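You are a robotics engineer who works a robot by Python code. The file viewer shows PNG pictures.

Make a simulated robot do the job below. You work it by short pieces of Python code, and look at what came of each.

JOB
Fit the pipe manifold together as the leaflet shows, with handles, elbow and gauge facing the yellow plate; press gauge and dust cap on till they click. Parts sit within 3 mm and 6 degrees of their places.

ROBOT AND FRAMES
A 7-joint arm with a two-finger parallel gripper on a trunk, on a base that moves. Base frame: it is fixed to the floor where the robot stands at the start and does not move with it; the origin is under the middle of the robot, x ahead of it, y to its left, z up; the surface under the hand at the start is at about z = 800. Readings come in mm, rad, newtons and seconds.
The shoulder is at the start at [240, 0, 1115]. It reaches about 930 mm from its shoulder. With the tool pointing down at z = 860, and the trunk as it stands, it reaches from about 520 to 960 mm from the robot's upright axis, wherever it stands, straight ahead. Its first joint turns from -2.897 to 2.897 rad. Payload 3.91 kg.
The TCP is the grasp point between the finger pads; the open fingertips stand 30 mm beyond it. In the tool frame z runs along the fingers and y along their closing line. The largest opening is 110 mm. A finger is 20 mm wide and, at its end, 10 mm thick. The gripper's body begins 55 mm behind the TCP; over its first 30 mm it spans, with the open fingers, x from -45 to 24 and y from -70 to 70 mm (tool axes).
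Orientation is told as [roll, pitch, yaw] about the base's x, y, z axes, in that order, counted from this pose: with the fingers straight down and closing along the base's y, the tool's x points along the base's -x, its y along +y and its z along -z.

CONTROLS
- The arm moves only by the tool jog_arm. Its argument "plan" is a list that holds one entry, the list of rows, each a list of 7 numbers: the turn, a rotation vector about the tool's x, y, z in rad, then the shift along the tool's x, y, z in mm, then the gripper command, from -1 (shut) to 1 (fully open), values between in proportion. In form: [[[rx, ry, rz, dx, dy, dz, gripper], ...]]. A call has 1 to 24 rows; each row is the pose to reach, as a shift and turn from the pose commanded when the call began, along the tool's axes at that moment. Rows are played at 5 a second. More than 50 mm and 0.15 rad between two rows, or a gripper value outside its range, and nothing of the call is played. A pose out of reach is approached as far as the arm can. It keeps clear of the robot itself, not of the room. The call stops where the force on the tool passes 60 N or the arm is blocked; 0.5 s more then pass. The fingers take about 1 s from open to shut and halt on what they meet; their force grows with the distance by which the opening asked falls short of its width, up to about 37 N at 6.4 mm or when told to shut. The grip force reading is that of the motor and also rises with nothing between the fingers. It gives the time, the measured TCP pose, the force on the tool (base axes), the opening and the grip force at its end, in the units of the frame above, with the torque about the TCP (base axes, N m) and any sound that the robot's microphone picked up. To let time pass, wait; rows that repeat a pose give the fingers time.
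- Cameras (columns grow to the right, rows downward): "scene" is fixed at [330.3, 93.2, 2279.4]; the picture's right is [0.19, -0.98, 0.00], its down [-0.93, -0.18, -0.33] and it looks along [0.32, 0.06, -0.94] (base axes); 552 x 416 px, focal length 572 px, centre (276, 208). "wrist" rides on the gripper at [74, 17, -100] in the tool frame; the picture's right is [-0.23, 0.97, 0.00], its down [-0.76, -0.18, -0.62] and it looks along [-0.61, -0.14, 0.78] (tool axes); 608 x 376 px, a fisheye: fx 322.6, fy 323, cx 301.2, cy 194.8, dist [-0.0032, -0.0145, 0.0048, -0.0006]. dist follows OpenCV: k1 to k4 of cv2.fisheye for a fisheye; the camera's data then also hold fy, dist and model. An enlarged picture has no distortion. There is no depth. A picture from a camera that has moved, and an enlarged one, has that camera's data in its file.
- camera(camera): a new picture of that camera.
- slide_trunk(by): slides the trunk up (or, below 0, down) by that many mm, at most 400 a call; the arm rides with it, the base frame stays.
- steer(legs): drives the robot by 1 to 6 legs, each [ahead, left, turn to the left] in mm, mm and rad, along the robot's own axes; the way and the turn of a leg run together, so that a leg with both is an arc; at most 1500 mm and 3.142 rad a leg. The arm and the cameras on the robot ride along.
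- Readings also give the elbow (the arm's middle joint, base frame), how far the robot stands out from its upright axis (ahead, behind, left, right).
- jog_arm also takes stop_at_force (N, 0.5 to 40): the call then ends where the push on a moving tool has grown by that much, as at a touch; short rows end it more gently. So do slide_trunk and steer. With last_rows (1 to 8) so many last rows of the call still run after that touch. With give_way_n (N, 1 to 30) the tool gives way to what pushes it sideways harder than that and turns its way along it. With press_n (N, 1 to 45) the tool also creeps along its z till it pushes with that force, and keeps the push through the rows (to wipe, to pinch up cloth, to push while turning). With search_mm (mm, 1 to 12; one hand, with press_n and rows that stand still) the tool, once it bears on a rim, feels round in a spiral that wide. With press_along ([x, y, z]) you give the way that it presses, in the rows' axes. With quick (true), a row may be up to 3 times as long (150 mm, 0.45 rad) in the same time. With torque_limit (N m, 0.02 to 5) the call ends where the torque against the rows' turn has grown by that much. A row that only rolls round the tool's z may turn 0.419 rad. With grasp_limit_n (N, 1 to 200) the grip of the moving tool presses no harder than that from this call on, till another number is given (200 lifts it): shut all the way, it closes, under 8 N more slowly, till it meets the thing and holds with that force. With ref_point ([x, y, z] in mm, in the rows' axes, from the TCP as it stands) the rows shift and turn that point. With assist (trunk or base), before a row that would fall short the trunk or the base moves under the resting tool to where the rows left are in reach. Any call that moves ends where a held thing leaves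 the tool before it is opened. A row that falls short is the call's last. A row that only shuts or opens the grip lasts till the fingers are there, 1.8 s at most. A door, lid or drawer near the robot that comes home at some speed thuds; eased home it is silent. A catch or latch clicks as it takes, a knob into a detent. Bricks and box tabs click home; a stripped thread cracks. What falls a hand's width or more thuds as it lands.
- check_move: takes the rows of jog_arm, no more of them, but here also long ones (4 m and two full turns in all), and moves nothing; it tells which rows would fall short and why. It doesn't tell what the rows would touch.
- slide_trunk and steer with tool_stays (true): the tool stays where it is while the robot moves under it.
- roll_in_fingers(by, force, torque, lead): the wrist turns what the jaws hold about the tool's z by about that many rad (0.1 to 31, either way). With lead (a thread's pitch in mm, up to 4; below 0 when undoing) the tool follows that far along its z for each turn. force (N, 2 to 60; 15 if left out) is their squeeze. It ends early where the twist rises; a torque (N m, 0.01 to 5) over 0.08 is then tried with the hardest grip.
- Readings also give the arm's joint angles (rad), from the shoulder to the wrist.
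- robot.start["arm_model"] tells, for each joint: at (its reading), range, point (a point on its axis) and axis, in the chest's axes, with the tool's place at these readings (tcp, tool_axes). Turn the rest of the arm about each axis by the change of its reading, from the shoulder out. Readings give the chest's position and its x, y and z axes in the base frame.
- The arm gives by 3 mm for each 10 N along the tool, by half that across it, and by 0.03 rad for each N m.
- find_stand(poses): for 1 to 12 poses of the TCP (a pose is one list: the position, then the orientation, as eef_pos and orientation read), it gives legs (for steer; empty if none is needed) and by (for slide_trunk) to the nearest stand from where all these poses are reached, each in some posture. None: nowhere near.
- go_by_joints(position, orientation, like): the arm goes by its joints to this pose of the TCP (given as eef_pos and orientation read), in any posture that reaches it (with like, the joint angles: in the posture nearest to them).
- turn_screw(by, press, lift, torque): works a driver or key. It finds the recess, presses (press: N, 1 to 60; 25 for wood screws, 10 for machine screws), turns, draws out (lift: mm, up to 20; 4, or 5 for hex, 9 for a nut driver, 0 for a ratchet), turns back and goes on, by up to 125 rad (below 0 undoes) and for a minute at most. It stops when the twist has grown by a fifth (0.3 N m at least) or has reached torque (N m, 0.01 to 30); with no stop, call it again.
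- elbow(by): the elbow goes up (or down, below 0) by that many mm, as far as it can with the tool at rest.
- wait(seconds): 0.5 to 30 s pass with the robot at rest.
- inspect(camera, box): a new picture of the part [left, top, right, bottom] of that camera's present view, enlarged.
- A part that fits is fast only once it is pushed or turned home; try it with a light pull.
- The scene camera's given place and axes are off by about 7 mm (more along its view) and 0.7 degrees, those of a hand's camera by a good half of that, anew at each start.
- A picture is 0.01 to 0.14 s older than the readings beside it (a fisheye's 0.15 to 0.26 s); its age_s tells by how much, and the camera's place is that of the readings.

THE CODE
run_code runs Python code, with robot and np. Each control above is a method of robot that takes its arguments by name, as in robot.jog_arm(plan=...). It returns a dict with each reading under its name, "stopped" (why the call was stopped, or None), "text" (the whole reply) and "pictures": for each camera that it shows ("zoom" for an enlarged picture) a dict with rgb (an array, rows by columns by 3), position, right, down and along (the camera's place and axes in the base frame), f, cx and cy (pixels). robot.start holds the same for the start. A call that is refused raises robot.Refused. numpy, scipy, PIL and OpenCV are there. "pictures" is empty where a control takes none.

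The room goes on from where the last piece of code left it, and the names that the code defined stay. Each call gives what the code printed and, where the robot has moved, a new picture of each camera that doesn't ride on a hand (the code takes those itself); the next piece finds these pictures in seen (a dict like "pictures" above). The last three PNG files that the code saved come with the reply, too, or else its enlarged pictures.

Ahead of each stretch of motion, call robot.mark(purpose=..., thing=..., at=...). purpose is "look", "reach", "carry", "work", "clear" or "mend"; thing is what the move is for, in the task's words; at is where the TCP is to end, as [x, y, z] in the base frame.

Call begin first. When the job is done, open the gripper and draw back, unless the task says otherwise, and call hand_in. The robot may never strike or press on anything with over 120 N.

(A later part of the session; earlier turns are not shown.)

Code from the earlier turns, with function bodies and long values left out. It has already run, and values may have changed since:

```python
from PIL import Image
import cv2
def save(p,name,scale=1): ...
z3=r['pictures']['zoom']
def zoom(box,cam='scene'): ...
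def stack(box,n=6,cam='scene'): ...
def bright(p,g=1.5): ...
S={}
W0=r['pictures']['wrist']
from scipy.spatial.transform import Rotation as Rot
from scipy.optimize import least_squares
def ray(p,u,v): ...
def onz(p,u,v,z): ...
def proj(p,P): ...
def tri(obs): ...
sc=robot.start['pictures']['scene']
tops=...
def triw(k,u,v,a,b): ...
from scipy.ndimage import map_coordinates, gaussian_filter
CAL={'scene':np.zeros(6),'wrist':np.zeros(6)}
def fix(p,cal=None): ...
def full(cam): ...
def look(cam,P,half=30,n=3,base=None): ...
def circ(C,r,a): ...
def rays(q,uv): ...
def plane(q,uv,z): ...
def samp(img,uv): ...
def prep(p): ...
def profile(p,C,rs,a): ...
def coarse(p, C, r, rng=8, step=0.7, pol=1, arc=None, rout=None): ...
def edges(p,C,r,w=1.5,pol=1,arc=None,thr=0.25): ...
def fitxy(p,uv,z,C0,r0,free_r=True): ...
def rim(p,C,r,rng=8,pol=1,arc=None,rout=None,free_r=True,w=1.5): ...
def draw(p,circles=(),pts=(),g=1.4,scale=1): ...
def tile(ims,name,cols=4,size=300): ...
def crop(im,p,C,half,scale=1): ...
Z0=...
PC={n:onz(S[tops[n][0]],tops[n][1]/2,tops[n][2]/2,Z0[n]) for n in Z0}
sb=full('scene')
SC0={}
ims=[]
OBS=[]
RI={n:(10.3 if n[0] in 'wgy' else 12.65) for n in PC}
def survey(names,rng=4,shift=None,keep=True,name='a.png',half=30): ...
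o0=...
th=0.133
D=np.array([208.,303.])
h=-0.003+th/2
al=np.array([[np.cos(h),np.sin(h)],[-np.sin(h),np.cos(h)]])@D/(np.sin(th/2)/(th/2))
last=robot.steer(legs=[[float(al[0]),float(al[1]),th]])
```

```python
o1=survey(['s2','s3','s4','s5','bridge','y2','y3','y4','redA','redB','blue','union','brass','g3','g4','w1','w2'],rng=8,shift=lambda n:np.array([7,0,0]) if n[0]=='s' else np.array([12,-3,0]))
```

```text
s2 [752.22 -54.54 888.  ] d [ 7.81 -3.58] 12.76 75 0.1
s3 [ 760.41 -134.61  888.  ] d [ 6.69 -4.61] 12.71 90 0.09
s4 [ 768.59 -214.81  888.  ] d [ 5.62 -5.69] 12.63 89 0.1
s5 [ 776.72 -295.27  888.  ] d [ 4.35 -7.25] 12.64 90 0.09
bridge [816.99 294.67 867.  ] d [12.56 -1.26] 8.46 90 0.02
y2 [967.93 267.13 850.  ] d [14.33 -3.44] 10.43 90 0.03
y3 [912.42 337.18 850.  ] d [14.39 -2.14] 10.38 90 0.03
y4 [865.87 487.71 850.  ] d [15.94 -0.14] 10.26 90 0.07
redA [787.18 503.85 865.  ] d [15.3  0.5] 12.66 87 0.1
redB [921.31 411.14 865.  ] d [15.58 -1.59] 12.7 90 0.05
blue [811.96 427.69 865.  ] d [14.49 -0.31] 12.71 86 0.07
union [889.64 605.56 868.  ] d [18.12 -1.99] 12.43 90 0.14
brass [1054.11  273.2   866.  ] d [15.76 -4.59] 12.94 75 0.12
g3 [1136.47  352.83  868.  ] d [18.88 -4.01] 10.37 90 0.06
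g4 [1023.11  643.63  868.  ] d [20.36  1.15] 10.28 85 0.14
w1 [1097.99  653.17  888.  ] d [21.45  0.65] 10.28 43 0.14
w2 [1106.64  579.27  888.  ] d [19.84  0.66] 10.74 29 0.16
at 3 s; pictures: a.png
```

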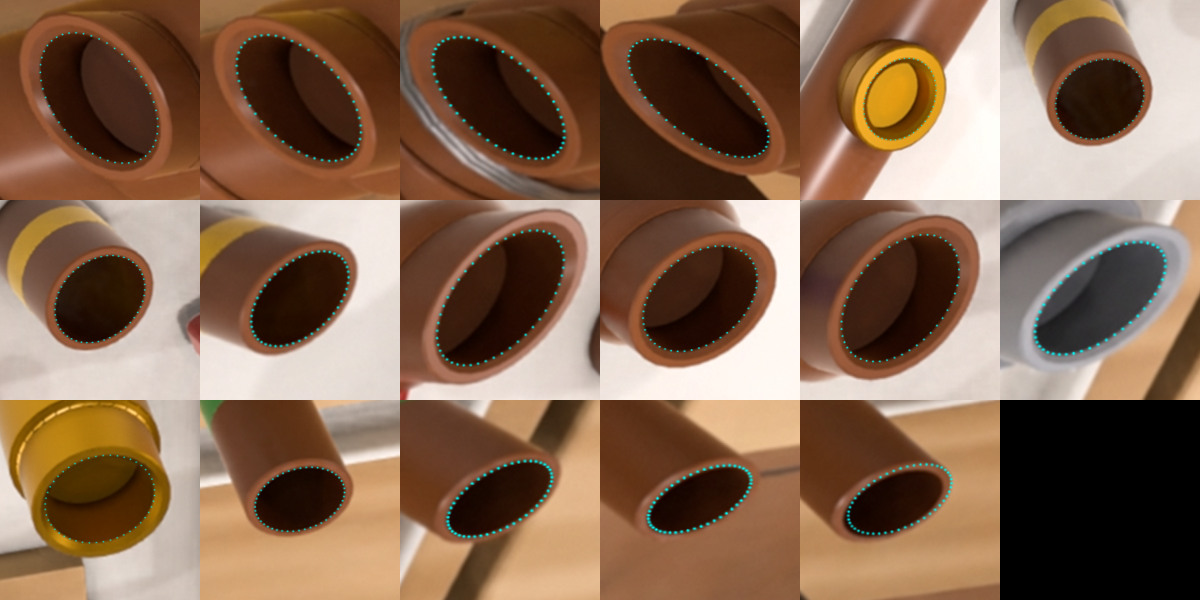

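```python
CO=[]  # (name, picture meta, uv centre, sigma mm)
def meta(p): return {k:v for k,v in p.items() if k not in('rgb','g')}
def addobs(n,f,sig=0.3): CO.append((n,meta(f['p']),proj(fix(f['p']),f['C'])[0],sig))
for n in SC0:
    if n in PC:
        C=PC[n]; sig=0.3
        if n[0]=='s':
            f=rim(SC0[n],C+np.array([0.4,0,0]),12.6,rng=0,w=0.6); C=f['C']; print(n,C-PC[n],f['r'],f['n'],f['sd'])
        CO.append((n,meta(SC0[n]),proj(fix(SC0[n]),C)[0],0.6 if n=='brass' else sig))
for n in ['s1','s3','s4','s5','y1','y2','y3','g1','g2','g3']: addobs(n,o0[n],0.4)
for n in o1:
    if n!='w2': addobs(n,o1[n],0.6 if n in('w1','brass') else 0.35)
def cls(n): return n[0] if (n[0] in 'swgy' and n[1].isdigit()) else ('valve' if n in('redA','redB','blue') else n)
def bundle(verbose=True,extra=None):
    names=sorted({o[0] for o in CO}); cl=sorted({cls(n) for n in names})
    x0=np.r_[CAL['scene'],CAL['wrist'],[np.mean([PC[n][2] for n in names if cls(n)==c]) for c in cl],np.ravel([PC[n][:2] for n in names])]
    def un(x):
        z=dict(zip(cl,x[12:12+len(cl)])); xy=x[12+len(cl):].reshape(-1,2)
        return {'scene':x[:6],'wrist':x[6:12]},{n:np.r_[xy[i],z[cls(n)]] for i,n in enumerate(names)}
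    def res(x,raw=False):
        cal,P=un(x); R=[]
        for n,p,uv,sig in CO:
            q=fix(p,cal[p['cam']]); d=rays(q,uv[None])[0]; d/=np.linalg.norm(d)
            v=P[n]-q['position']; e=v-d*(v@d); R.append(e if raw else e/sig)
        if raw: return R
        pr=np.r_[x[:3]/0.008,x[3:6]/6,x[6:9]/0.005,x[9:12]/3]
        return np.r_[np.ravel(R),pr,extra(cal,P) if extra else []]
    s=least_squares(res,x0,loss='soft_l1',f_scale=2,x_scale='jac'); cal,P=un(s.x)
    cov=np.linalg.inv(s.jac.T@s.jac); sd=np.sqrt(np.diag(cov))
    if verbose:
        print('scene',cal['scene'][:3]*57.3,cal['scene'][3:],'wrist',cal['wrist'][:3]*57.3,cal['wrist'][3:],'sd',sd[6:9]*57.3,sd[9:12])
        R=res(s.x,True); e=np.linalg.norm(R,axis=1); print('rms',np.sqrt((e**2).mean()),[(CO[i][0],CO[i][1]['cam'],round(e[i],2)) for i in np.argsort(-e)[:5]])
    return cal,P
cal,P=bundle()
for n in P: print(n,P[n])
```

```text
s1 [0.74 0.05 0.  ] 12.560973120522176 49 0.08444024247604695
s2 [ 0.61 -0.23  0.  ] 12.607112690105241 52 0.07255601515153312
s3 [ 0.54 -0.25  0.  ] 12.60813114307309 64 0.09151719955324537
s4 [ 0.56 -0.19  0.  ] 12.592089566007214 68 0.07299135314058454
s5 [ 0.42 -0.36  0.  ] 12.600475569367083 71 0.07220132503274036
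scene [ 0.21 -0.1   0.67] [ 3.86 -3.36 -1.88] wrist [0.19 0.27 0.05] [ 0.8  -1.25 -0.07] sd [0.15 0.07 0.05] [2.83 2.81 2.81]
rms 0.19402722395248476 [('s5', 'wrist', np.float64(0.49)), ('s4', 'wrist', np.float64(0.42)), ('g3', 'wrist', np.float64(0.42)), ('g3', 'wrist', np.float64(0.41)), ('s3', 'wrist', np.float64(0.34))]
blue [809.03 429.2  867.41]
brass [1048.63  275.76  868.99]
bridge [814.15 296.5  870.01]
g1 [1109.57  502.74  872.49]
g2 [1118.84  428.45  872.49]
g3 [1128.3   354.11  872.49]
g4 [1017.12  642.06  872.49]
redA [784.27 505.15 867.41]
redB [917.56 412.77 867.41]
s1 [742.72  28.52 888.78]
s2 [750.87 -50.56 888.78]
s3 [ 759.26 -129.85  888.78]
s4 [ 767.57 -209.02  888.78]
s5 [ 775.87 -288.15  888.78]
union [886.92 609.98 867.51]
w1 [1091.05  651.16  892.7 ]
w2 [1100.32  576.82  892.7 ]
y1 [983.72 398.52 852.77]
y2 [963.58 269.66 852.77]
y3 [908.7  339.18 852.77]
y4 [862.37 488.83 852.77]
at 3 s; pictures: none, as the robot has not moved
```

```python
CAL.update(cal); PC.update(P)
def Rtool(ori): return Rot.from_euler('xyz',ori).as_matrix()@np.diag([-1.,1,-1])
def T2B(r,pt): return np.array(r['eef_pos'])+np.atleast_2d(pt)@Rtool(r['orientation']).T
FL=stack([135,150,225,240],4,'wrist'); FL['cam']='wrist'
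FR=stack([395,100,485,190],4,'wrist'); FR['cam']='wrist'
for p,s,nm in((FL,-1,'a.png'),(FR,1,'b.png')):
    pts=[[x,s*55,z] for x in(-10,0,10) for z in(30,20,10,0,-10)]
    uv=proj(fix(p),T2B(last,pts)); print(uv[[0,5,10]]*2)
    im=draw(p,g=2.6,scale=2)
    for u,v in uv: cv2.circle(im,(int(u*2),int(v*2)),3,(0,255,0),-1)
    Image.fromarray(im).save(nm)
```

```text
[[907.91 536.84]
 [808.29 354.9 ]
 [700.63 158.3 ]]
[[233.27 685.45]
 [232.42 484.12]
 [231.49 264.75]]
at 3 s; pictures: a.png, b.png
```

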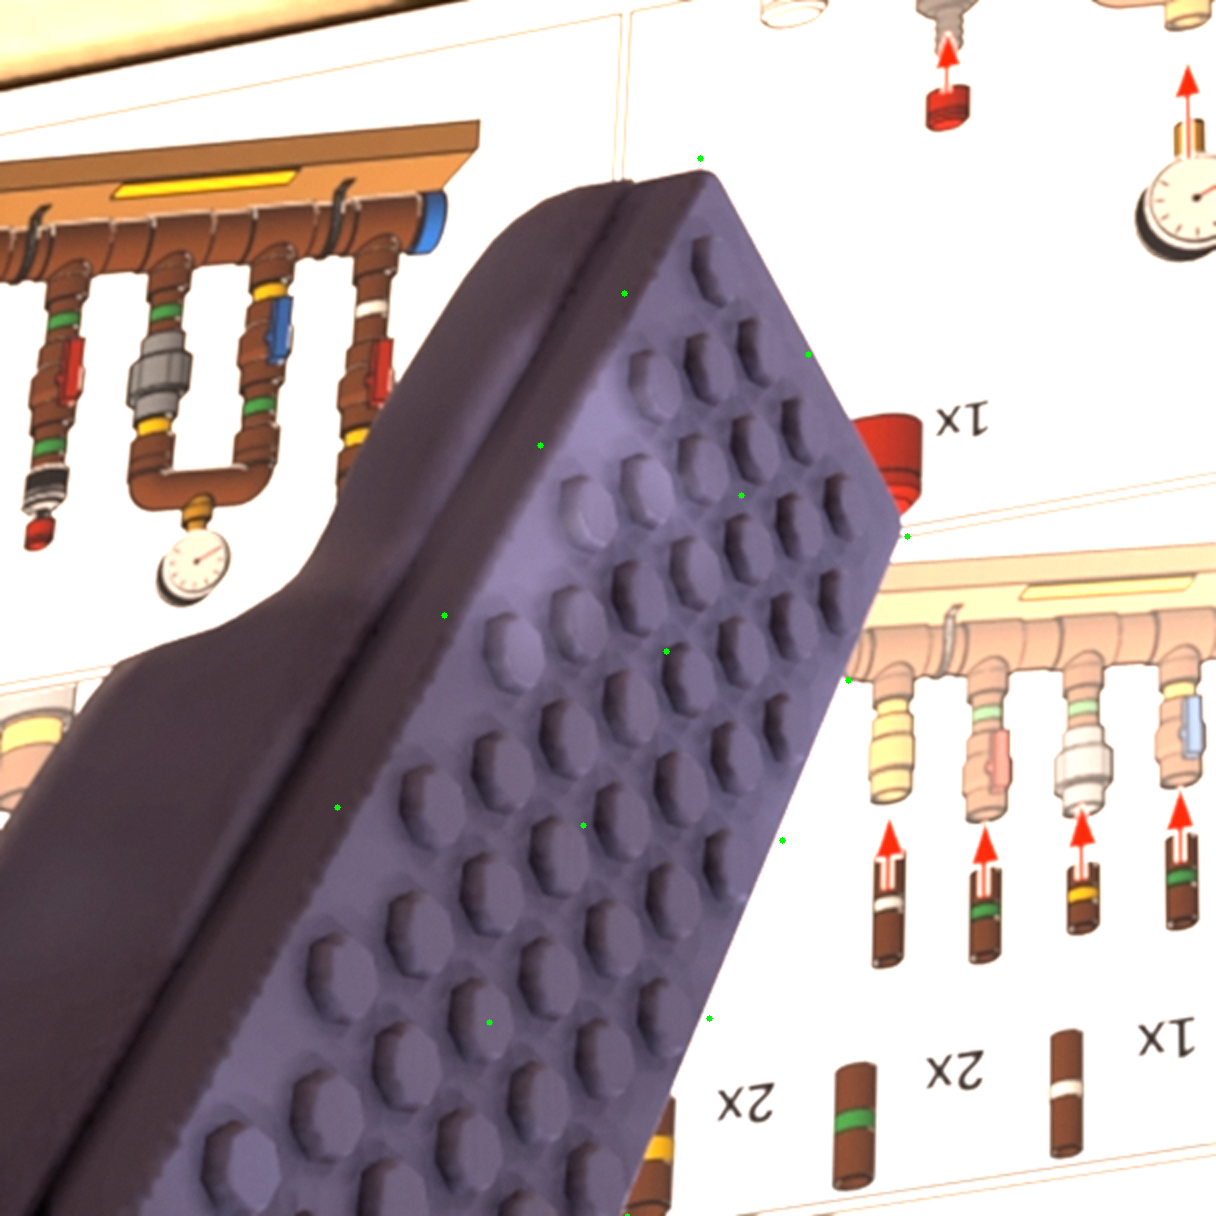

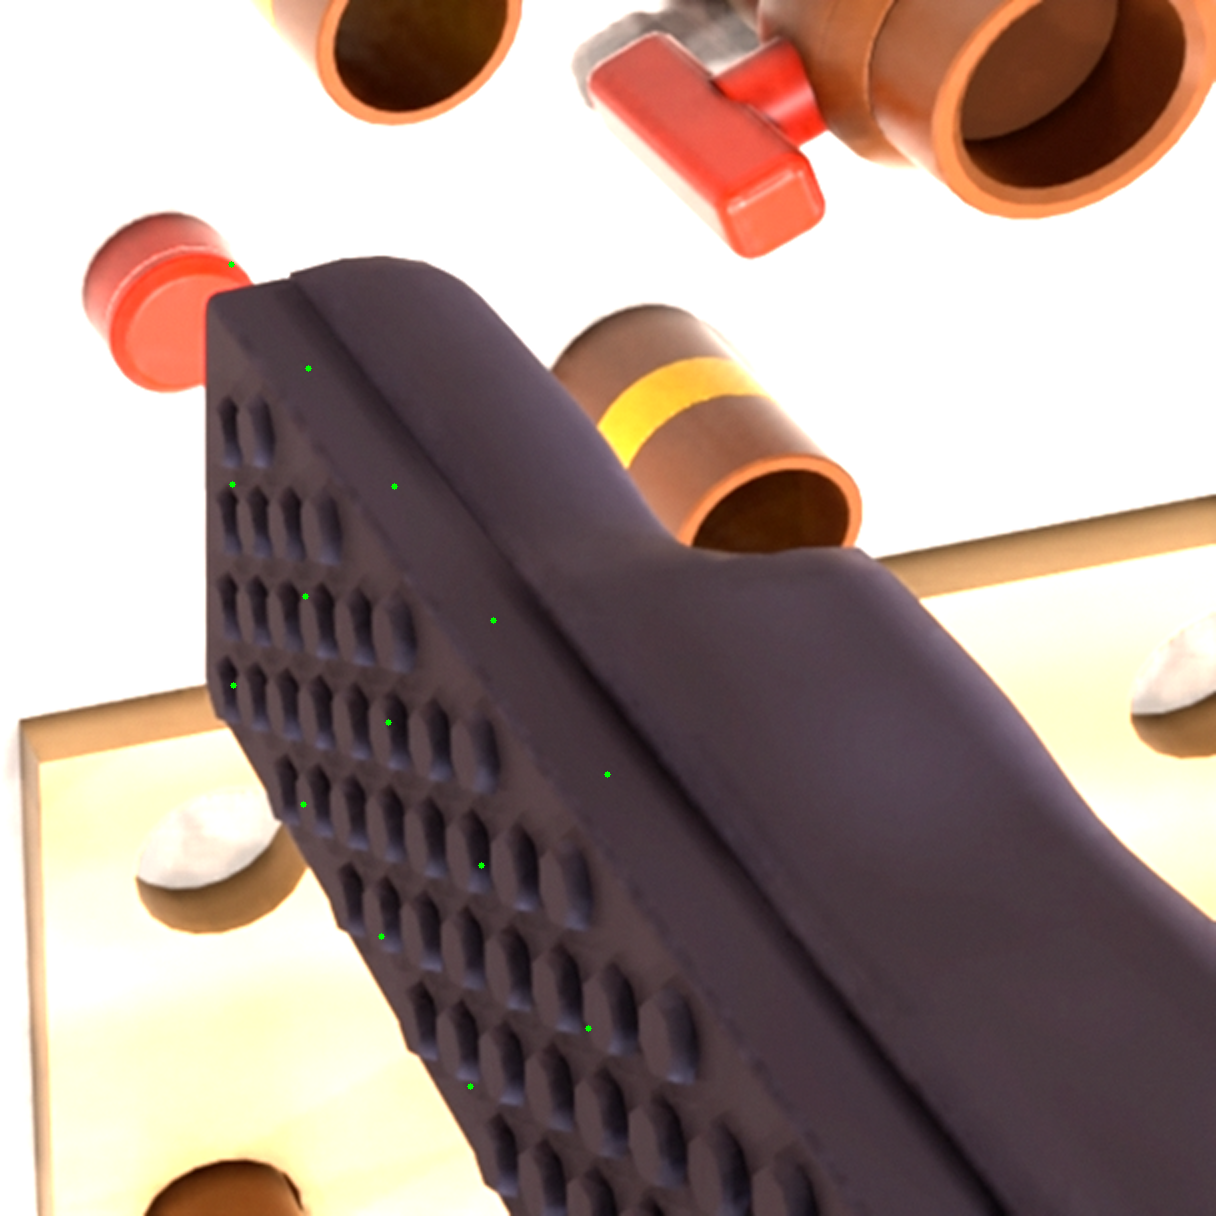

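```python
FING=[(meta(FL),(709/2,169/2),(10,-55.5,30)),(meta(FL),(903/2,525/2),(-10,-55.5,30)),(meta(FR),(206/2,297/2),(10,55.5,30)),(meta(FR),(207/2,708/2),(-10,55.5,30))]
FING=[(p,np.array(uv),T2B(last,pt)[0]) for p,uv,pt in FING]
def extra(cal,P):
    R=[]
    for p,uv,X in FING:
        q=fix(p,cal['wrist']); d=rays(q,uv[None])[0]; d/=np.linalg.norm(d); v=X-q['position']; R.append((v-d*(v@d))/0.6)
    return np.ravel(R)
cal,P=bundle(extra=extra); print(extra(cal,P)*.6); CAL.update(cal); PC.update(P)
for n in ['w1','w2','y1','s1','s5']: print(n,P[n])
sc=dict(sc); sc['cam']='scene'; q=fix(sc)
a,b=onz(q,76,290,800),onz(q,497,316,800); t=(a-b)/np.linalg.norm(a-b); print(a,b,np.cross(t,np.array([204.7,296.9,800])-b))
def G(w): return float(np.clip(2*w/110-1,-1,1))
def Ryaw(yaw,roll=0,pitch=0): return Rtool([roll,pitch,yaw])
def mkrows(pts,oris,grips,r=None):
    r=r or last; p0=np.array(r['eef_pos']); R0=Rtool(r['orientation'])
    return [[*map(float,Rot.from_matrix(R0.T@Rtool(o)).as_rotvec()),*map(float,R0.T@(np.array(p)-p0)),float(g)] for p,o,g in zip(pts,oris,grips)]
for yaw in (-1.47,-1.0):
  for z in (950,898):
    print(robot.check_move(plan=[mkrows([[*PC['w1'][:2],z]],[[0,0,yaw]],[0])])['text'])
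```

```text
scene [ 0.2  -0.1   0.67] [ 3.05 -2.68 -3.83] wrist [0.17 0.27 0.05] [ 1.3  -1.42 -3.11] sd [0.14 0.07 0.04] [0.38 0.5  0.85]
rms 0.19421034043863353 [('s5', 'wrist', np.float64(0.49)), ('g3', 'wrist', np.float64(0.43)), ('g3', 'wrist', np.float64(0.42)), ('s4', 'wrist', np.float64(0.42)), ('s3', 'wrist', np.float64(0.33))]
[ 0.09 -0.16  0.13  0.7   0.14  0.44 -0.4  -0.04 -0.2  -0.44  0.09 -0.24]
w1 [1088.93  651.47  895.31]
w2 [1098.18  577.18  895.31]
y1 [981.68 399.02 855.37]
s1 [740.86  29.28 891.31]
s5 [ 773.98 -287.18  891.31]
[530.14 669.02 800.  ] [ 658.66 -420.32  800.  ] [  0.    0.  366.8]
every row is in reach
every row is in reach
every row is in reach
every row is in reach
at 3 s; pictures: scene
```

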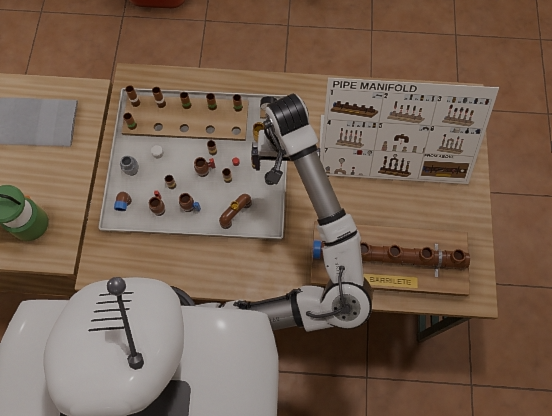

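```python
u=np.array([.896,.444,0])
for d in (3,6,10,15):
    print(d,robot.check_move(plan=[mkrows([np.array([*PC['w1'][:2],900])+u*d],[[0,0,-1.47]],[0])])['text'])
for z in (980,1020): print(z,robot.check_move(plan=[mkrows([[*PC['w1'][:2],z]],[[0,0,-1.47]],[0])])['text'])
for z in (1000,1060,1100,1130): print('s5',z,robot.check_move(plan=[mkrows([[*PC['s5'][:2],z]],[[0,0,-1.47]],[0])])['text'])
d=PC['s1']-PC['s5']; print(np.degrees(np.arctan2(d[1],d[0])),np.linalg.norm(d)/4)
# leaflet extent
for u_,v_ in [(328,78),(498,87)]:
    for z in (950,1000,1050): print(onz(q,u_,v_,z))
print(onz(q,319,174,800),onz(q,470,183,800))
print('leaflet top corner',tri([(q,328.3,78.3),(fix(dict(full('wrist'))),0,0)]) if 0 else '')
```

```text
3 every row is in reach
6 every row is in reach
10 would fall short: row 1 (row 1: the arm is stretched; short by 7.0 mm and 0.017 rad; no clear posture reaches the last pose from here; it does with the base 100.0 mm ahead and 0.0 to the left; it does with the tool turned by [0.401, -0.332, 0.0] rad about the base axes; with assist the robot looks for a place from which the rows are in reach)
15 would fall short: row 1 (row 1: the arm is stretched; short by 13.0 mm and 0.035 rad; no clear posture reaches the last pose from here; it does with the base 100.0 mm ahead and 0.0 to the left; it does with the tool turned by [0.401, -0.332, 0.0] rad about the base axes; with assist the robot looks for a place from which the rows are in reach)
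980 every row is in reach
1020 would fall short: row 1 (row 1: the arm is stretched; short by 5.0 mm and 0.017 rad; the last pose is in reach with the trunk moved by 50.0 mm; with assist the robot looks for a place from which the rows are in reach)
s5 1000 every row is in reach
s5 1060 every row is in reach
s5 1100 would fall short: row 1 (row 1: the arm is stretched; short by 4.0 mm and 0.017 rad; the last pose is in reach with the trunk moved by 50.0 mm; with assist the robot looks for a place from which the rows are in reach)
s5 1130 would fall short: row 1 (row 1: the arm is stretched; short by 15.0 mm and 0.052 rad; the last pose is in reach with the trunk moved by 50.0 mm; with assist the robot looks for a place from which the rows are in reach)
95.9760179984633 79.54596074112017
[1186.06  111.4   950.  ]
[1154.05  110.61 1000.  ]
[1122.04  109.83 1050.  ]
[1238.39 -339.43  950.  ]
[1204.42 -323.32 1000.  ]
[1170.45 -307.2  1050.  ]
[969.4   92.11 800.  ] [1017.06 -326.93  800.  ]
leaflet top corner
at 3 s; pictures: scene
```

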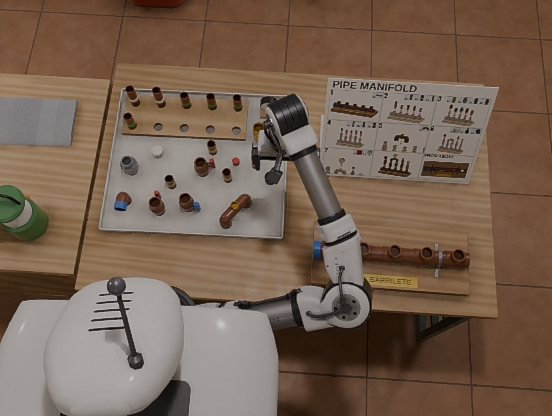

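```python
YAW=np.radians(95.98-180)
grip=110.
def dense(way,rad):
    way=[np.array(w,float) for w in way]; pts=[way[0]]
    if np.isscalar(rad): rad=[rad]*(len(way)-2)
    def line(a,b):
        n=max(2,int(np.linalg.norm(b-a)/0.5)); return list(np.linspace(a,b,n)[1:])
    for i in range(1,len(way)-1):
        a,b,c=way[i-1:i+2]; la,lc=np.linalg.norm(b-a),np.linalg.norm(c-b)
        r=rad[i-1]; r=(r,r) if np.isscalar(r) else r
        ra=min(r[0],np.linalg.norm(b-pts[-1])); rc=min(r[1],lc*(1 if i==len(way)-2 else .5))
        p,q_=b+(a-b)/la*ra,b+(c-b)/lc*rc
        if np.linalg.norm(p-pts[-1])>1e-3: pts+=line(pts[-1],p)
        t=np.linspace(0,1,max(4,int((ra+rc)/0.5)))[1:,None]; pts+=list((1-t)**2*p+2*t*(1-t)*b+t**2*q_)
    if np.linalg.norm(way[-1]-pts[-1])>1e-3: pts+=line(pts[-1],way[-1])
    return np.array(pts)
def plan(way,yaw=None,w=None,rad=60,vmax=47,acc=22,span=(0,0),wspan=(0,0),v0=None,r=None,tilt=(0,0)):
    # way: points after the present one. span: mm of path at start/end without turning. 
    r=r or last; p0=np.array(r['eef_pos']); o0=np.array(r['orientation'])
    y0=o0[2]+2*np.pi*np.round((YC-o0[2])/(2*np.pi)); y1=y0 if yaw is None else yaw
    D=dense([p0]+list(way),rad); ds=np.linalg.norm(np.diff(D,axis=0),axis=1); s=np.r_[0,np.cumsum(ds)]; L=s[-1]
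    def ramp(sp): 
        return np.clip((s-sp[0])/max(L-sp[0]-sp[1],1e-6),0,1)
    k=ramp(span); k=gaussian_filter(k,min(30,len(k)/10),mode='nearest'); k=(k-k[0])/(k[-1]-k[0]); Y=y0+(y1-y0)*k
    T=np.gradient(D,s,axis=0); kap=np.linalg.norm(np.gradient(T,s,axis=0),axis=1)
    v=np.minimum(np.minimum(vmax,np.sqrt(acc/np.maximum(kap,1e-6))),0.143/np.maximum(np.abs(np.gradient(Y,s)),1e-9))
    if v0: v=np.where(s<v0[0],np.minimum(v,v0[1]),v)
    v[0]=v[-1]=min(3,vmax)
    for i in range(1,len(v)): v[i]=min(v[i],np.sqrt(v[i-1]**2+2*acc*ds[i-1]))
    for i in range(len(v)-2,-1,-1): v[i]=min(v[i],np.sqrt(v[i+1]**2+2*acc*.7*ds[i]))
    t=np.r_[0,np.cumsum(ds/((v[1:]+v[:-1])/2))]; N=max(1,int(np.ceil(t[-1]))); tt=np.linspace(0,t[-1],N+1)[1:]
    f=lambda a: np.interp(tt,t,a)
    pts=np.stack([f(D[:,j]) for j in range(3)],1); kk=f(k)
    oris=[[o0[0]+(tilt[0]-o0[0])*a,o0[1]+(tilt[1]-o0[1])*a,y] for a,y in zip(kk,f(Y))]
    w1=grip if w is None else w
    return pts,oris,grip+(w1-grip)*f(ramp(wspan))
YC=0.136
def short(r): return 't%.1f pos %s ori %s F %s T %s w %.1f gf %.1f elbow %s q %s trunk %s %s'%(r['time_s'],r['eef_pos'],r['orientation'],r['force'],r['wrist_torque'],r['width'],r['grasp_force'],r['elbow'],np.round(r['joint angles'],2),r['trunk travel left (down, up)'][1],('STOPPED '+str(r['stopped'])) if r['stopped'] else '')
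KNOWN=('time_s','eef_pos','orientation','force','wrist_torque','width','grasp_force','joint angles','elbow','trunk travel','robot x','stands out','chest')
def notes(r): return [l for l in r['text'].split('\n') if not l.startswith(KNOWN)]
def play(pts,oris,ws,check=True,**kw):
    global last,grip,YC
    n=len(pts); parts=[slice(0,n)] if n<=24 else [slice(0,n//2),slice(n//2,n)]
    for sl in parts:
        rows=mkrows(pts[sl],oris[sl],[G(w) for w in ws[sl]])
        if check:
            t=robot.check_move(plan=[rows])['text']
            if 'every row is in reach' not in t: raise RuntimeError(t)
        last=robot.jog_arm(plan=[rows],**kw); grip=float(ws[sl][-1]); YC=oris[sl][-1][2]
        print(len(rows),'rows',short(last),notes(last))
        if last['stopped']: break
    return last
def go(way,kw={},**k): return play(*plan(way,**k),**kw)
def mark(purpose,thing,at): robot.mark(purpose=purpose,thing=thing,at=[float(round(a,1)) for a in at])
Z=np.array([0,0,1.])
H=PC['w1']+Z*55
mark('reach','white-banded pipe',PC['w1']+Z*5)
pl=plan([H+np.array([-30,-30,50]),H],yaw=YAW,w=46,rad=[(150,55)],span=(0,30),wspan=(0,150))
print(len(pl[0]))
play(*pl)
save(full('wrist'),'b.png',2)
o2=survey(['w1','w2','g1','g4'],rng=4)
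```

```text
15
15 rows t6.4 pos [1087.6, 652.0, 953.1] ori [-0.001, 0.001, -1.463] F [-0.6, -0.3, 0.9] T [0.0, 0.03, 0.01] w 46.2 gf 0.2 elbow [782.1, 456.4, 1142.8] q [-0.12  1.68 -1.82  0.42 -1.3   1.57 -1.01] trunk 53.0  ["joints allow a turn about the tool's z of: [4.189, -1.92]"]
w1 [1089.63  655.44  895.31] d [0.7  3.97] 10.37 90 0.02
w2 [1099.21  581.4   895.31] d [1.03 4.22] 10.34 90 0.03
numpy/_core/_methods.py:222: RuntimeWarning: Degrees of freedom <= 0 for slice
  ret = _var(a, axis=axis, dtype=dtype, out=out, ddof=ddof,
numpy/_core/_methods.py:180: RuntimeWarning: invalid value encountered in divide
  arrmean = um.true_divide(arrmean, div, out=arrmean,
numpy/_core/_methods.py:214: RuntimeWarning: invalid value encountered in scalar divide
  ret = ret.dtype.type(ret / rcount)
g1 [1111.11  499.15  875.13] d [ 3.7 -4. ] 10.3 0 nan
g4 [1015.56  645.8   875.13] d [0.51 3.44] 10.38 90 0.02
at 6 s; pictures: scene, b.png, a.png
```

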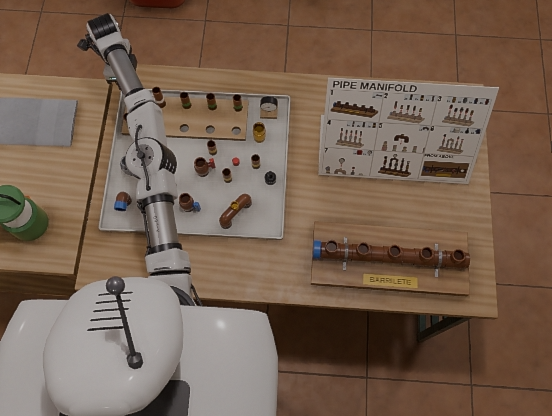

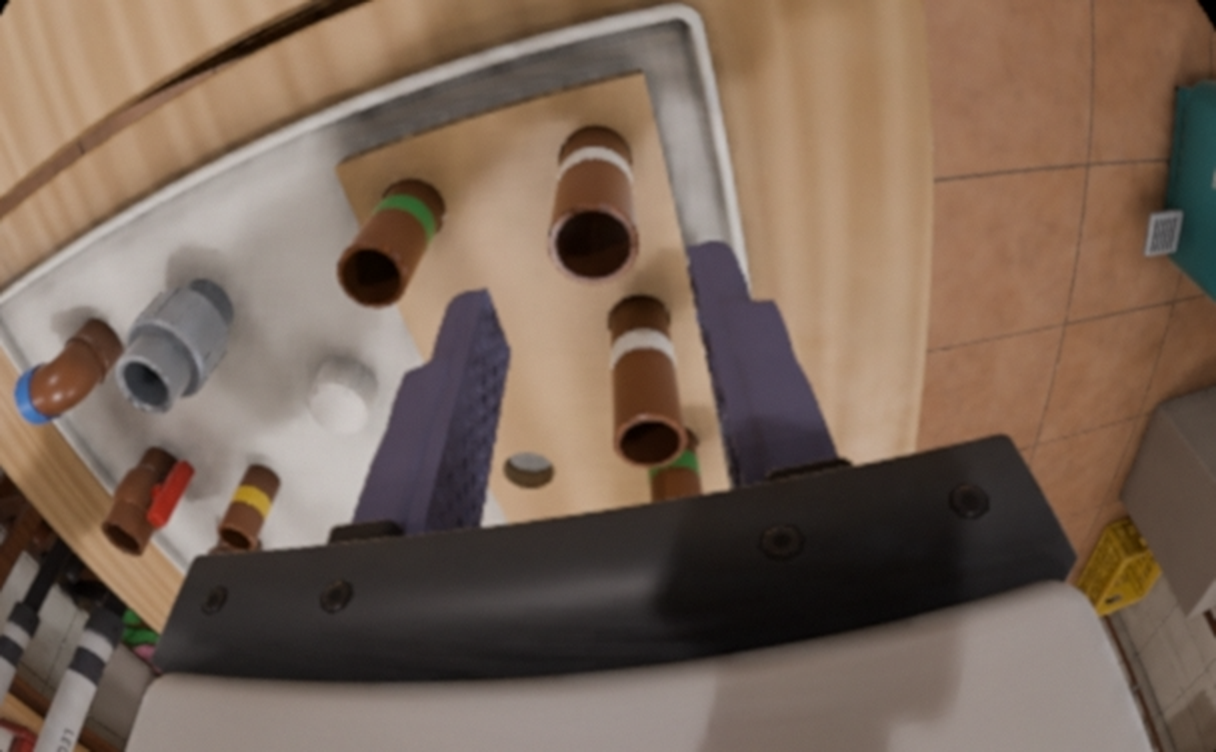

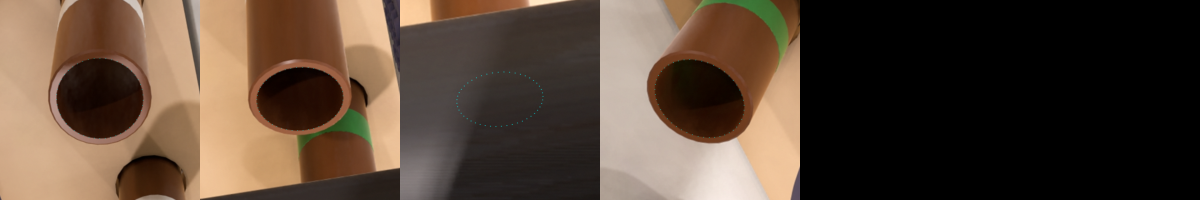

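```python
import warnings; warnings.filterwarnings('ignore')
o2b=survey(['union','redA'],rng=5,shift=lambda n:np.array([0,3,0]))
for n in ('w1','w2','g4'): addobs(n,o2[n],0.2)
for n in o2b:
    if o2b[n]['n']>50: addobs(n,o2b[n],0.4)
cal,P=bundle(extra=extra); print(extra(cal,P)*.6)
for n in ['w1','w2','y1','s1','s5']: print(n,P[n])
print('no fingers'); cal2,P2=bundle()
for n in ['w1','w2','y1','s1','s5']: print(n,P2[n])
```

```text
union [886.76 614.15 870.06] d [1.78 3.8 ] 12.54 78 0.08
redA [785.48 509.81 869.96] d [3.08 4.23] 12.48 62 0.11
scene [ 0.24 -0.23  0.64] [ 5.61 -1.72 -4.54] wrist [0.23 0.27 0.02] [ 1.9  -1.25 -2.42] sd [0.08 0.03 0.03] [0.33 0.42 0.75]
rms 0.23400946702360315 [('g3', 'wrist', np.float64(0.69)), ('g3', 'wrist', np.float64(0.53)), ('g4', 'wrist', np.float64(0.43)), ('brass', 'scene', np.float64(0.4)), ('brass', 'wrist', np.float64(0.4))]
[-0.23 -0.88  0.3   0.46 -0.59  0.61 -0.55 -0.36 -0.38 -0.49 -0.23 -0.38]
w1 [1090.09  654.05  892.95]
w2 [1099.68  579.35  892.95]
y1 [982.23 400.38 853.96]
s1 [740.95  29.69 890.8 ]
s5 [ 774.31 -286.73  890.8 ]
no fingers
scene [ 0.29 -0.11  0.63] [ 2.56 -1.36 -1.9 ] wrist [0.1  0.25 0.  ] [ 2.8  -1.99 -0.8 ] sd [0.09 0.04 0.03] [0.46 1.8  2.22]
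rms 0.2123253826550285 [('s5', 'wrist', np.float64(0.52)), ('g3', 'wrist', np.float64(0.5)), ('g3', 'wrist', np.float64(0.44)), ('redA', 'wrist', np.float64(0.42)), ('s4', 'wrist', np.float64(0.41))]
w1 [1090.86  653.58  892.23]
w2 [1100.42  579.08  892.23]
y1 [983.49 400.43 852.74]
s1 [742.36  30.15 889.34]
s5 [ 775.75 -286.33  889.34]
at 6 s; pictures: a.png
```

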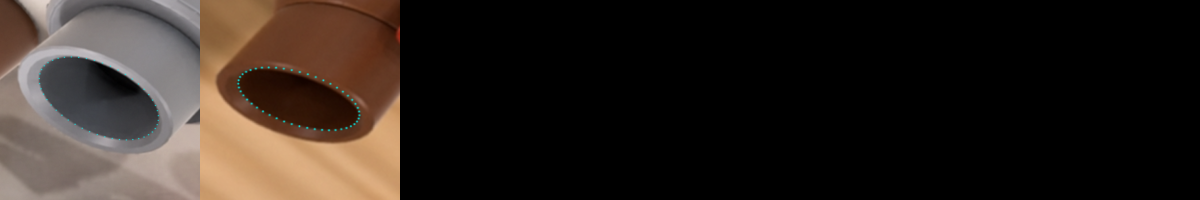

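```python
CAL.update(cal); PC.update(P)
def setgrip(w,n=1,**kw):
    global last,grip
    last=robot.jog_arm(plan=[[[0,0,0,0,0,0,G(w)]]*n],**kw); grip=float(w); print('grip',short(last),notes(last)); return last
go([PC['w1']+Z*5],yaw=YAW,vmax=20,acc=10)
p=look('wrist',PC['w1'],half=35,n=2); f=rim(p,PC['w1'],10.37,rng=4); print(f['C'],f['r'],f['n'])
def B2T(r,X): return (np.atleast_2d(X)-np.array(r['eef_pos']))@Rtool(r['orientation'])
print('in tool',B2T(last,f['C']))
Image.fromarray(draw(p,[(f['C'],f['r'])],scale=1.5)).save('a.png')
```

```text
5 rows t7.8 pos [1092.0, 653.0, 894.8] ori [0.0, 0.001, -1.461] F [-0.8, 0.6, 1.2] T [-0.01, -0.01, -0.03] w 46.2 gf 0.0 elbow [781.6, 467.3, 1116.3] q [-0.15  1.6  -1.83  0.36 -1.32  1.5  -1.04] trunk 53.0  ["joints allow a turn about the tool's z of: [4.189, -1.92]"]
[1088.95  657.12  892.95] 10.257485194388321 90
in tool [[ 4.43 -2.58  1.86]]
at 8 s; pictures: scene, a.png
```

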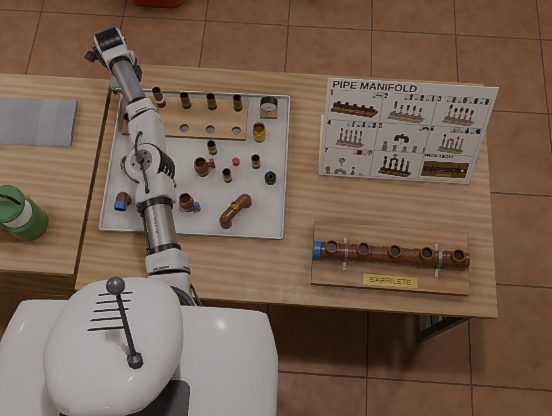

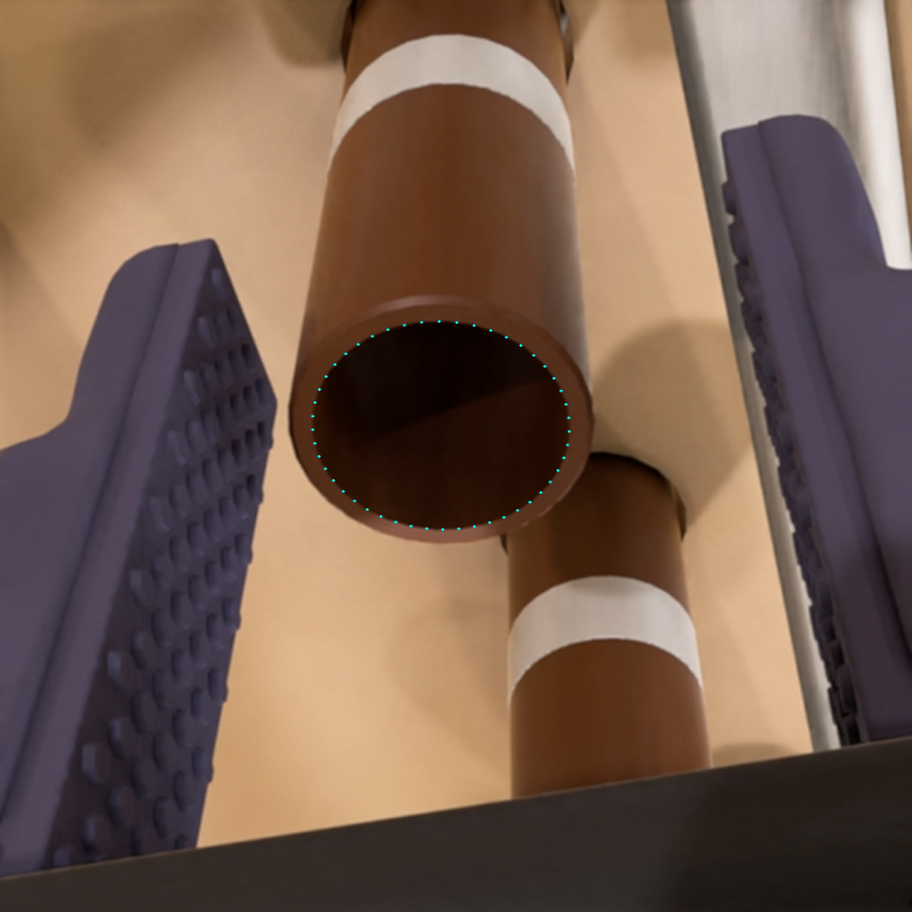

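```python
print(p['position'],p['age_s'])
p=look('wrist',PC['w1'],half=35,n=2); f=rim(p,PC['w1'],10.37,rng=4); print(f['C'],f['r'],f['n'],p['position'])
for n in ('w1','w2','g4'): print(o2[n]['p']['position'],o2[n]['p']['along'])
print(o2b['union']['p']['position'])
# mount from start
r0=robot.start; R0=Rtool(r0['orientation']); 
Mc=R0.T@np.stack([W0['right'],W0['down'],W0['along']],1); tc=R0.T@(W0['position']-np.array(r0['eef_pos'])); print(tc,Mc*100)
Rl=Rtool(last['orientation']); print(Rl.T@(p['position']-np.array(last['eef_pos'])),100*Rl.T@np.stack([p['right'],p['down'],p['along']],1))
o3=survey(['w1','w2','g4','union'],rng=5)
```

```text
[1100.6  729.5  996. ] 0.21
[1088.95  657.12  892.95] 10.257522221790278 90 [1100.6  729.5  996. ]
[1098.6  727.3 1051.5] [-0.08 -0.62 -0.78]
[1098.6  727.3 1051.5] [-0.08 -0.62 -0.78]
[1098.6  727.3 1051.5] [-0.08 -0.62 -0.78]
[1098.6  727.3 1051.5]
[ 72.78  18.67 -99.83] [[-22.84 -76.09 -60.73]
 [ 97.36 -17.89 -14.2 ]
 [ -0.06 -62.38  78.17]]
[  75.2    16.93 -101.12] [[-23.07 -76.05 -60.71]
 [ 97.3  -17.98 -14.45]
 [  0.08 -62.4   78.14]]
w1 [1088.91  657.17  892.95] d [-1.18  3.12] 10.25 90 0.03
w2 [1105.89  574.94  892.95] d [ 6.21 -4.41] 10.12 5 0.18
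g4 [1015.51  647.62  873.31] d [-0.11  3.02] 10.27 90 0.03
union [886.53 615.59 867.91] d [1.04 3.12] 12.53 66 0.08
at 8 s; pictures: a.png
```

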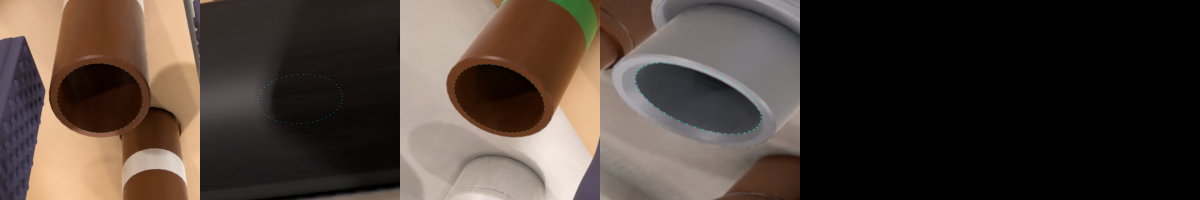

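```python
TC=np.array([74.,17,-100])
def axes(p):
    M=np.stack([p['right'],p['down'],p['along']],1).astype(float); U,_,Vt=np.linalg.svd(M); return U@Vt
MS=[R0.T@axes(W0),Rl.T@axes(p),Rtool([-0.001,0.001,-1.463]).T@axes(o2['w1']['p']),Rtool([0,0,0.136]).T@axes(FL)]
MC=Rot.from_matrix(MS).mean().as_matrix(); print([np.degrees(Rot.from_matrix(MC.T@m).as_rotvec()) for m in MS])
def Rp(p): return axes(p)@MC.T
def tcp_of(p): return np.array(p['position'])-Rp(p)@TC
def toolpt(p,pt): return tcp_of(p)+np.atleast_2d(pt)@Rp(p).T
def intool(p,X): return (np.atleast_2d(X)-tcp_of(p))@Rp(p)
FING=[(meta(FL),(709/2,169/2),(10,-55.5,30)),(meta(FL),(903/2,525/2),(-10,-55.5,30)),(meta(FR),(206/2,297/2),(10,55.5,30)),(meta(FR),(207/2,708/2),(-10,55.5,30))]
FING=[(p_,np.array(uv),toolpt(p_,pt)[0]) for p_,uv,pt in FING]
RO=[]
def addrad(n,f,sig=0.003): RO.append((n,meta(f['p']),f['r']/(fix(f['p'])['position'][2]-f['C'][2]),sig))
for n in ('w1','g4'): addobs(n,o3[n],0.15); addrad(n,o3[n])
addobs('union',o3['union'],0.4)
hov={n:rim(o2[n]['p'],PC[n],10.35,rng=3) for n in ('w1','w2','g4')}
for n in hov: addrad(n,hov[n])
for n in ('y2','y3'): addrad(n,rim(o1[n]['p'],PC[n],10.35,rng=3),0.005)
def vkey(p): return tuple(np.round(p['position'],1))
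VS={}
def bundle(verbose=True):
    names=sorted({o[0] for o in CO}); cl=sorted({cls(n) for n in names}); views=sorted({vkey(o[1]) for o in CO if o[1]['cam']=='wrist'})
    rc=lambda n:'p' if cls(n) in 'wgy' else 's' if cls(n) in('s','valve','union','brass') else n
    rcs=sorted({rc(o[0]) for o in RO}); nv=len(views)
    x0=np.r_[CAL['scene'],CAL['wrist'],[np.mean([PC[n][2] for n in names if cls(n)==c]) for c in cl],np.ravel([PC[n][:2] for n in names]),np.zeros(6*nv),[{'p':10.4,'s':12.7}.get(c,8.4) for c in rcs]]
    i1=12+len(cl); i2=i1+2*len(names); i3=i2+6*nv
    def un(x):
        z=dict(zip(cl,x[12:i1])); xy=x[i1:i2].reshape(-1,2)
        return {'scene':x[:6],'wrist':x[6:12]},{n:np.r_[xy[i],z[cls(n)]] for i,n in enumerate(names)},dict(zip(views,x[i2:i3].reshape(-1,6))),dict(zip(rcs,x[i3:]))
    def res(x,raw=False):
        cal,P,V,RR=un(x); R=[]; cache={}
        def cam(p):
            k=vkey(p)
            if k not in cache:
                c=cal[p['cam']].copy()
                if p['cam']=='wrist': c[:3]+=V[k][:3]
                q=fix(p,c)
                cache[k]=(q['position']+(V[k][3:] if p['cam']=='wrist' else 0),np.stack([q['right'],q['down'],q['along']],1))
            return cache[k]
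        for n,p,uv,sig in CO:
            o,M=cam(p); d=M@np.array([(uv[0]-p['cx'])/p['f'],(uv[1]-p['cy'])/p['f'],1]); d/=np.linalg.norm(d)
            v=P[n]-o; e=v-d*(v@d); R.append(e if raw else e/(sig*.6))
        rr=[(RR[rc(n)]/(cam(p)[0][2]-P[n][2])/rho-1)/sig for n,p,rho,sig in RO]
        if raw: return R,rr
        pr=np.r_[x[:3]/0.008,x[3:6]/6,x[6:9]/0.005,x[9:12]/3,np.ravel([V[k]/np.r_[[.001]*3,[VS.get(k,1.0)]*3] for k in views])]
        return np.r_[np.ravel(R),rr,pr,extra(cal,P)]
    s=least_squares(res,x0,loss='soft_l1',f_scale=2,x_scale='jac'); cal,P,V,RR=un(s.x)
    sd=np.sqrt(np.diag(np.linalg.inv(s.jac.T@s.jac)))
    if verbose:
        print('scene',cal['scene'][:3]*57.3,cal['scene'][3:],'wrist',cal['wrist'][:3]*57.3,cal['wrist'][3:],'sd',sd[6:9]*57.3,sd[9:12])
        R,rr=res(s.x,True); e=np.linalg.norm(R,axis=1); print('rms',np.sqrt((e**2).mean()),[(CO[i][0],CO[i][1]['cam'],float(round(e[i],2))) for i in np.argsort(-e)[:4]],'rad',RR,np.array(rr))
        for k in views: print(np.array(k),V[k][:3]*1000,V[k][3:])
    return cal,P
cal,P=bundle(); print(extra(cal,P)*.6); CAL.update(cal); PC.update(P)
for n in ['w1','w2','y1','g1','s1','s5']: print(n,P[n])
f=rim(p,PC['w1'],10.37,rng=4); print(f['C'],f['r'],intool(p,f['C']))
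```

```text
[array([-0.03,  0.04, -0.05]), array([-0.05, -0.1 ,  0.01]), array([0.06, 0.07, 0.03]), array([ 0.02, -0.01,  0.01])]
scene [0.36 0.01 0.4 ] [-0.44  0.55 -5.89] wrist [ 0.09  0.32 -0.14] [ 1.51 -0.97 -2.5 ] sd [0.09 0.07 0.08] [0.4  0.4  0.82]
rms 0.07786033760817763 [('redA', 'wrist', 0.19), ('w1', 'wrist', 0.19), ('union', 'wrist', 0.19), ('union', 'wrist', 0.18)] rad {'p': np.float64(10.37144480561974)} [ 0.48 -0.13 -1.06  0.13 -0.57  0.66  1.22]
[ 524.3 -195.7 1262.8] [-0.22  0.04  0.65] [ 0.03 -0.49  0.08]
[ 753.6  175.9 1262.7] [ 0.42  1.01 -1.2 ] [ 0.11  0.97 -0.4 ]
[1098.6  727.3 1051.5] [-0.34 -1.19 -0.06] [-0.56  0.61 -1.04]
[1100.6  729.5  996. ] [0.15 0.3  0.57] [ 0.47 -1.12  1.32]
[-0.15 -0.24  0.03  0.48  0.01  0.34 -0.3   0.06 -0.11 -0.32  0.12 -0.15]
w1 [1088.91  654.72  893.42]
w2 [1098.71  580.24  893.42]
y1 [982.61 400.94 853.91]
g1 [1108.38  505.89  873.64]
s1 [742.41  29.53 889.93]
s5 [ 777.19 -288.04  889.93]
[1088.59  656.77  893.42] 10.261142951114703 [[ 2.94 -2.67  2.57]]
at 8 s; pictures: none, as the robot has not moved
```

```python
POS=tcp_of(p); ORI=np.array([0.001,-0.001,-1.470])
def state(): return {'eef_pos':POS,'orientation':ORI}
_plan=plan
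def plan(way,**k): return _plan(way,r=state(),**k)
YC=ORI[2]
LOG=[]
def play(pts,oris,ws,check=True,**kw):
    global last,grip,YC,POS,ORI
    n=len(pts); parts=[slice(0,n)] if n<=24 else [slice(0,n//2),slice(n//2,n)]
    for sl in parts:
        rows=mkrows(pts[sl],oris[sl],[G(w) for w in ws[sl]],state())
        if check:
            t=robot.check_move(plan=[rows])['text']
            if 'every row is in reach' not in t: raise RuntimeError(t)
        last=robot.jog_arm(plan=[rows],**kw); grip=float(ws[sl][-1])
        POS=np.array(pts[sl][-1],float); ORI=np.array(oris[sl][-1],float); YC=ORI[2]
        print(len(rows),'rows',short(last),'err',np.array(last['eef_pos'])-POS,[l for l in notes(last) if not l.startswith('joints allow')])
        if last['stopped'] or 'press_n' in kw or 'give_way_n' in kw:
            POS=np.array(last['eef_pos'],float)
        if last['stopped']: break
    return last
def sync(p):
    global POS
    POS=tcp_of(p)
def rimR(p,C,r,rng=4,**k):
    # rim of known radius: depth from its apparent size
    f=rim(p,C,r,rng=rng,**k); o=fix(p)['position']; f['Cz']=f['C'].copy(); f['CR']=o+(f['C']-o)*r/f['r']; return f
f=rimR(p,PC['w1'],10.37); print(f['CR'])
tgt=np.r_[f['CR'][:2],POS[2]]
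play([tgt]*4,[[0,0,YAW]]*4,[46,30,0,0])
p=look('wrist',PC['w1'],half=45,n=2); f=rimR(p,tgt-Z*4,10.37); print(intool(p,f['CR']),f['n'])
Image.fromarray(draw(p,[(f['C'],f['r'])],scale=1.5)).save('a.png')
```

```text
[1088.45  655.97  892.32]
4 rows t9.2 pos [1088.6, 655.8, 895.5] ori [0.0, -0.001, -1.461] F [0.6, 0.0, 0.7] T [-0.01, 0.02, 0.01] w 23.7 gf 36.9 elbow [785.1, 462.3, 1120.3] q [-0.13  1.6  -1.83  0.42 -1.32  1.5  -1.01] trunk 53.0  err [ 0.15 -0.17 -0.49] ['mean force: [0.1, -0.27, 0.12]']
[[-0.53  0.11  1.49]] 81
at 9 s; pictures: scene, a.png
```

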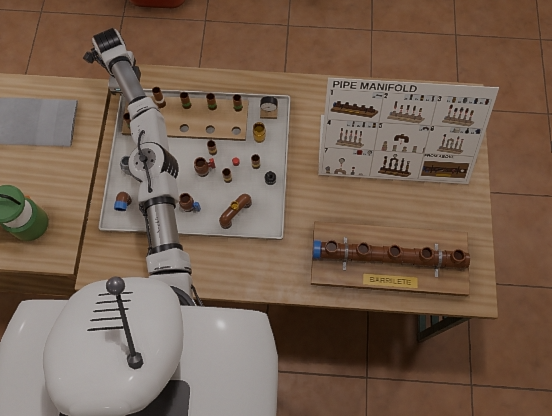

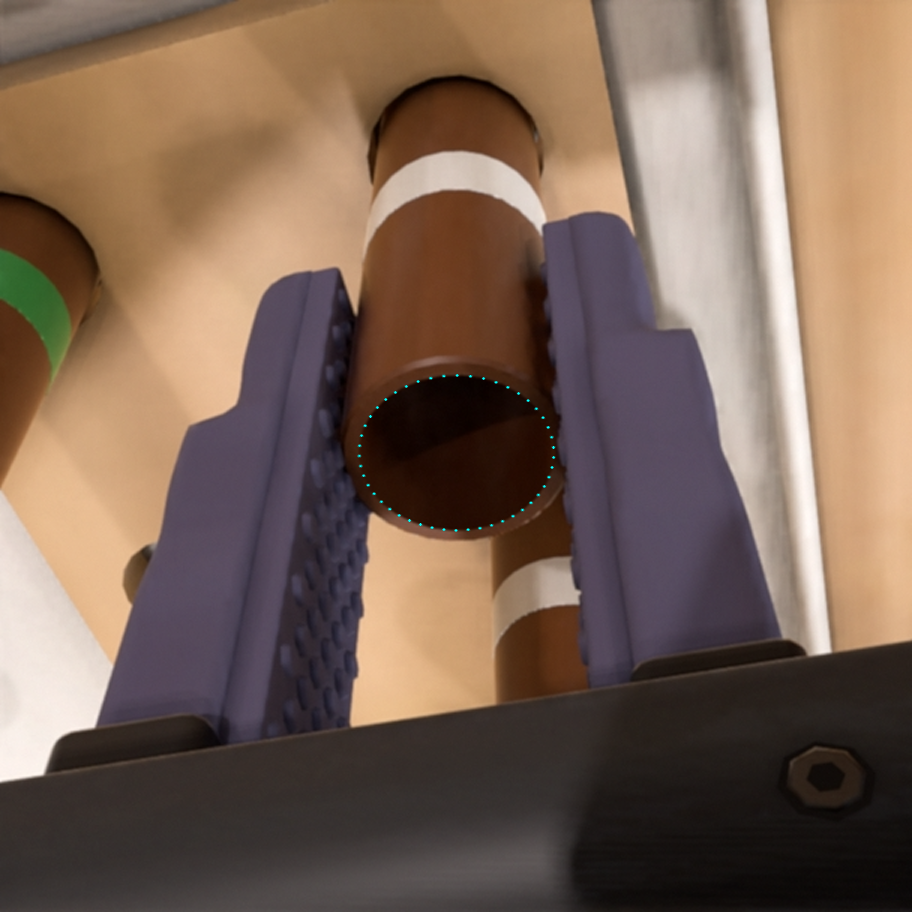

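```python
held_top=3.0
H=PC['s1']+Z*(90+held_top+38)
mark('carry','white-banded pipe',PC['s1']+Z*(90+held_top-17))
a=POS.copy(); d=(H-a); d[2]=0; d/=np.linalg.norm(d)
pl=plan([a+Z*75,np.r_[(a+d*200)[:2],1050],np.r_[H[:2],1050],H],yaw=YAW,rad=[(40,70),100,(120,29)],v0=(25,18))
print(np.round(pl[0]))
play(*pl)
p=look('wrist',PC['s1']+Z*50,half=75,n=3); save(bright(p,1.3),'a.png',2)
save(full('wrist'),'b.png',2)
```

```text
[[1088.  656.  908.]
 [1088.  656.  926.]
 [1085.  651.  954.]
 [1072.  626.  982.]
 [1052.  590. 1001.]
 [1032.  554. 1017.]
 [1011.  516. 1031.]
 [ 990.  478. 1041.]
 [ 968.  439. 1048.]
 [ 947.  399. 1050.]
 [ 925.  360. 1050.]
 [ 903.  320. 1050.]
 [ 881.  281. 1050.]
 [ 860.  242. 1050.]
 [ 838.  202. 1050.]
 [ 816.  163. 1050.]
 [ 794.  123. 1050.]
 [ 772.   84. 1048.]
 [ 754.   51. 1041.]
 [ 744.   33. 1030.]
 [ 742.   30. 1021.]]
21 rows t13.8 pos [741.9, 28.5, 1019.7] ori [0.0, 0.001, -1.461] F [-1.1, -0.6, -0.2] T [-0.01, -0.01, -0.02] w 23.7 gf 37.2 elbow [386.1, -16.9, 1193.1] q [ 1.98  1.78 -1.4   2.03 -1.31  1.63 -1.46] trunk 53.0  err [-0.51 -1.03 -1.23] []
at 14 s; pictures: scene, a.png, b.png
```

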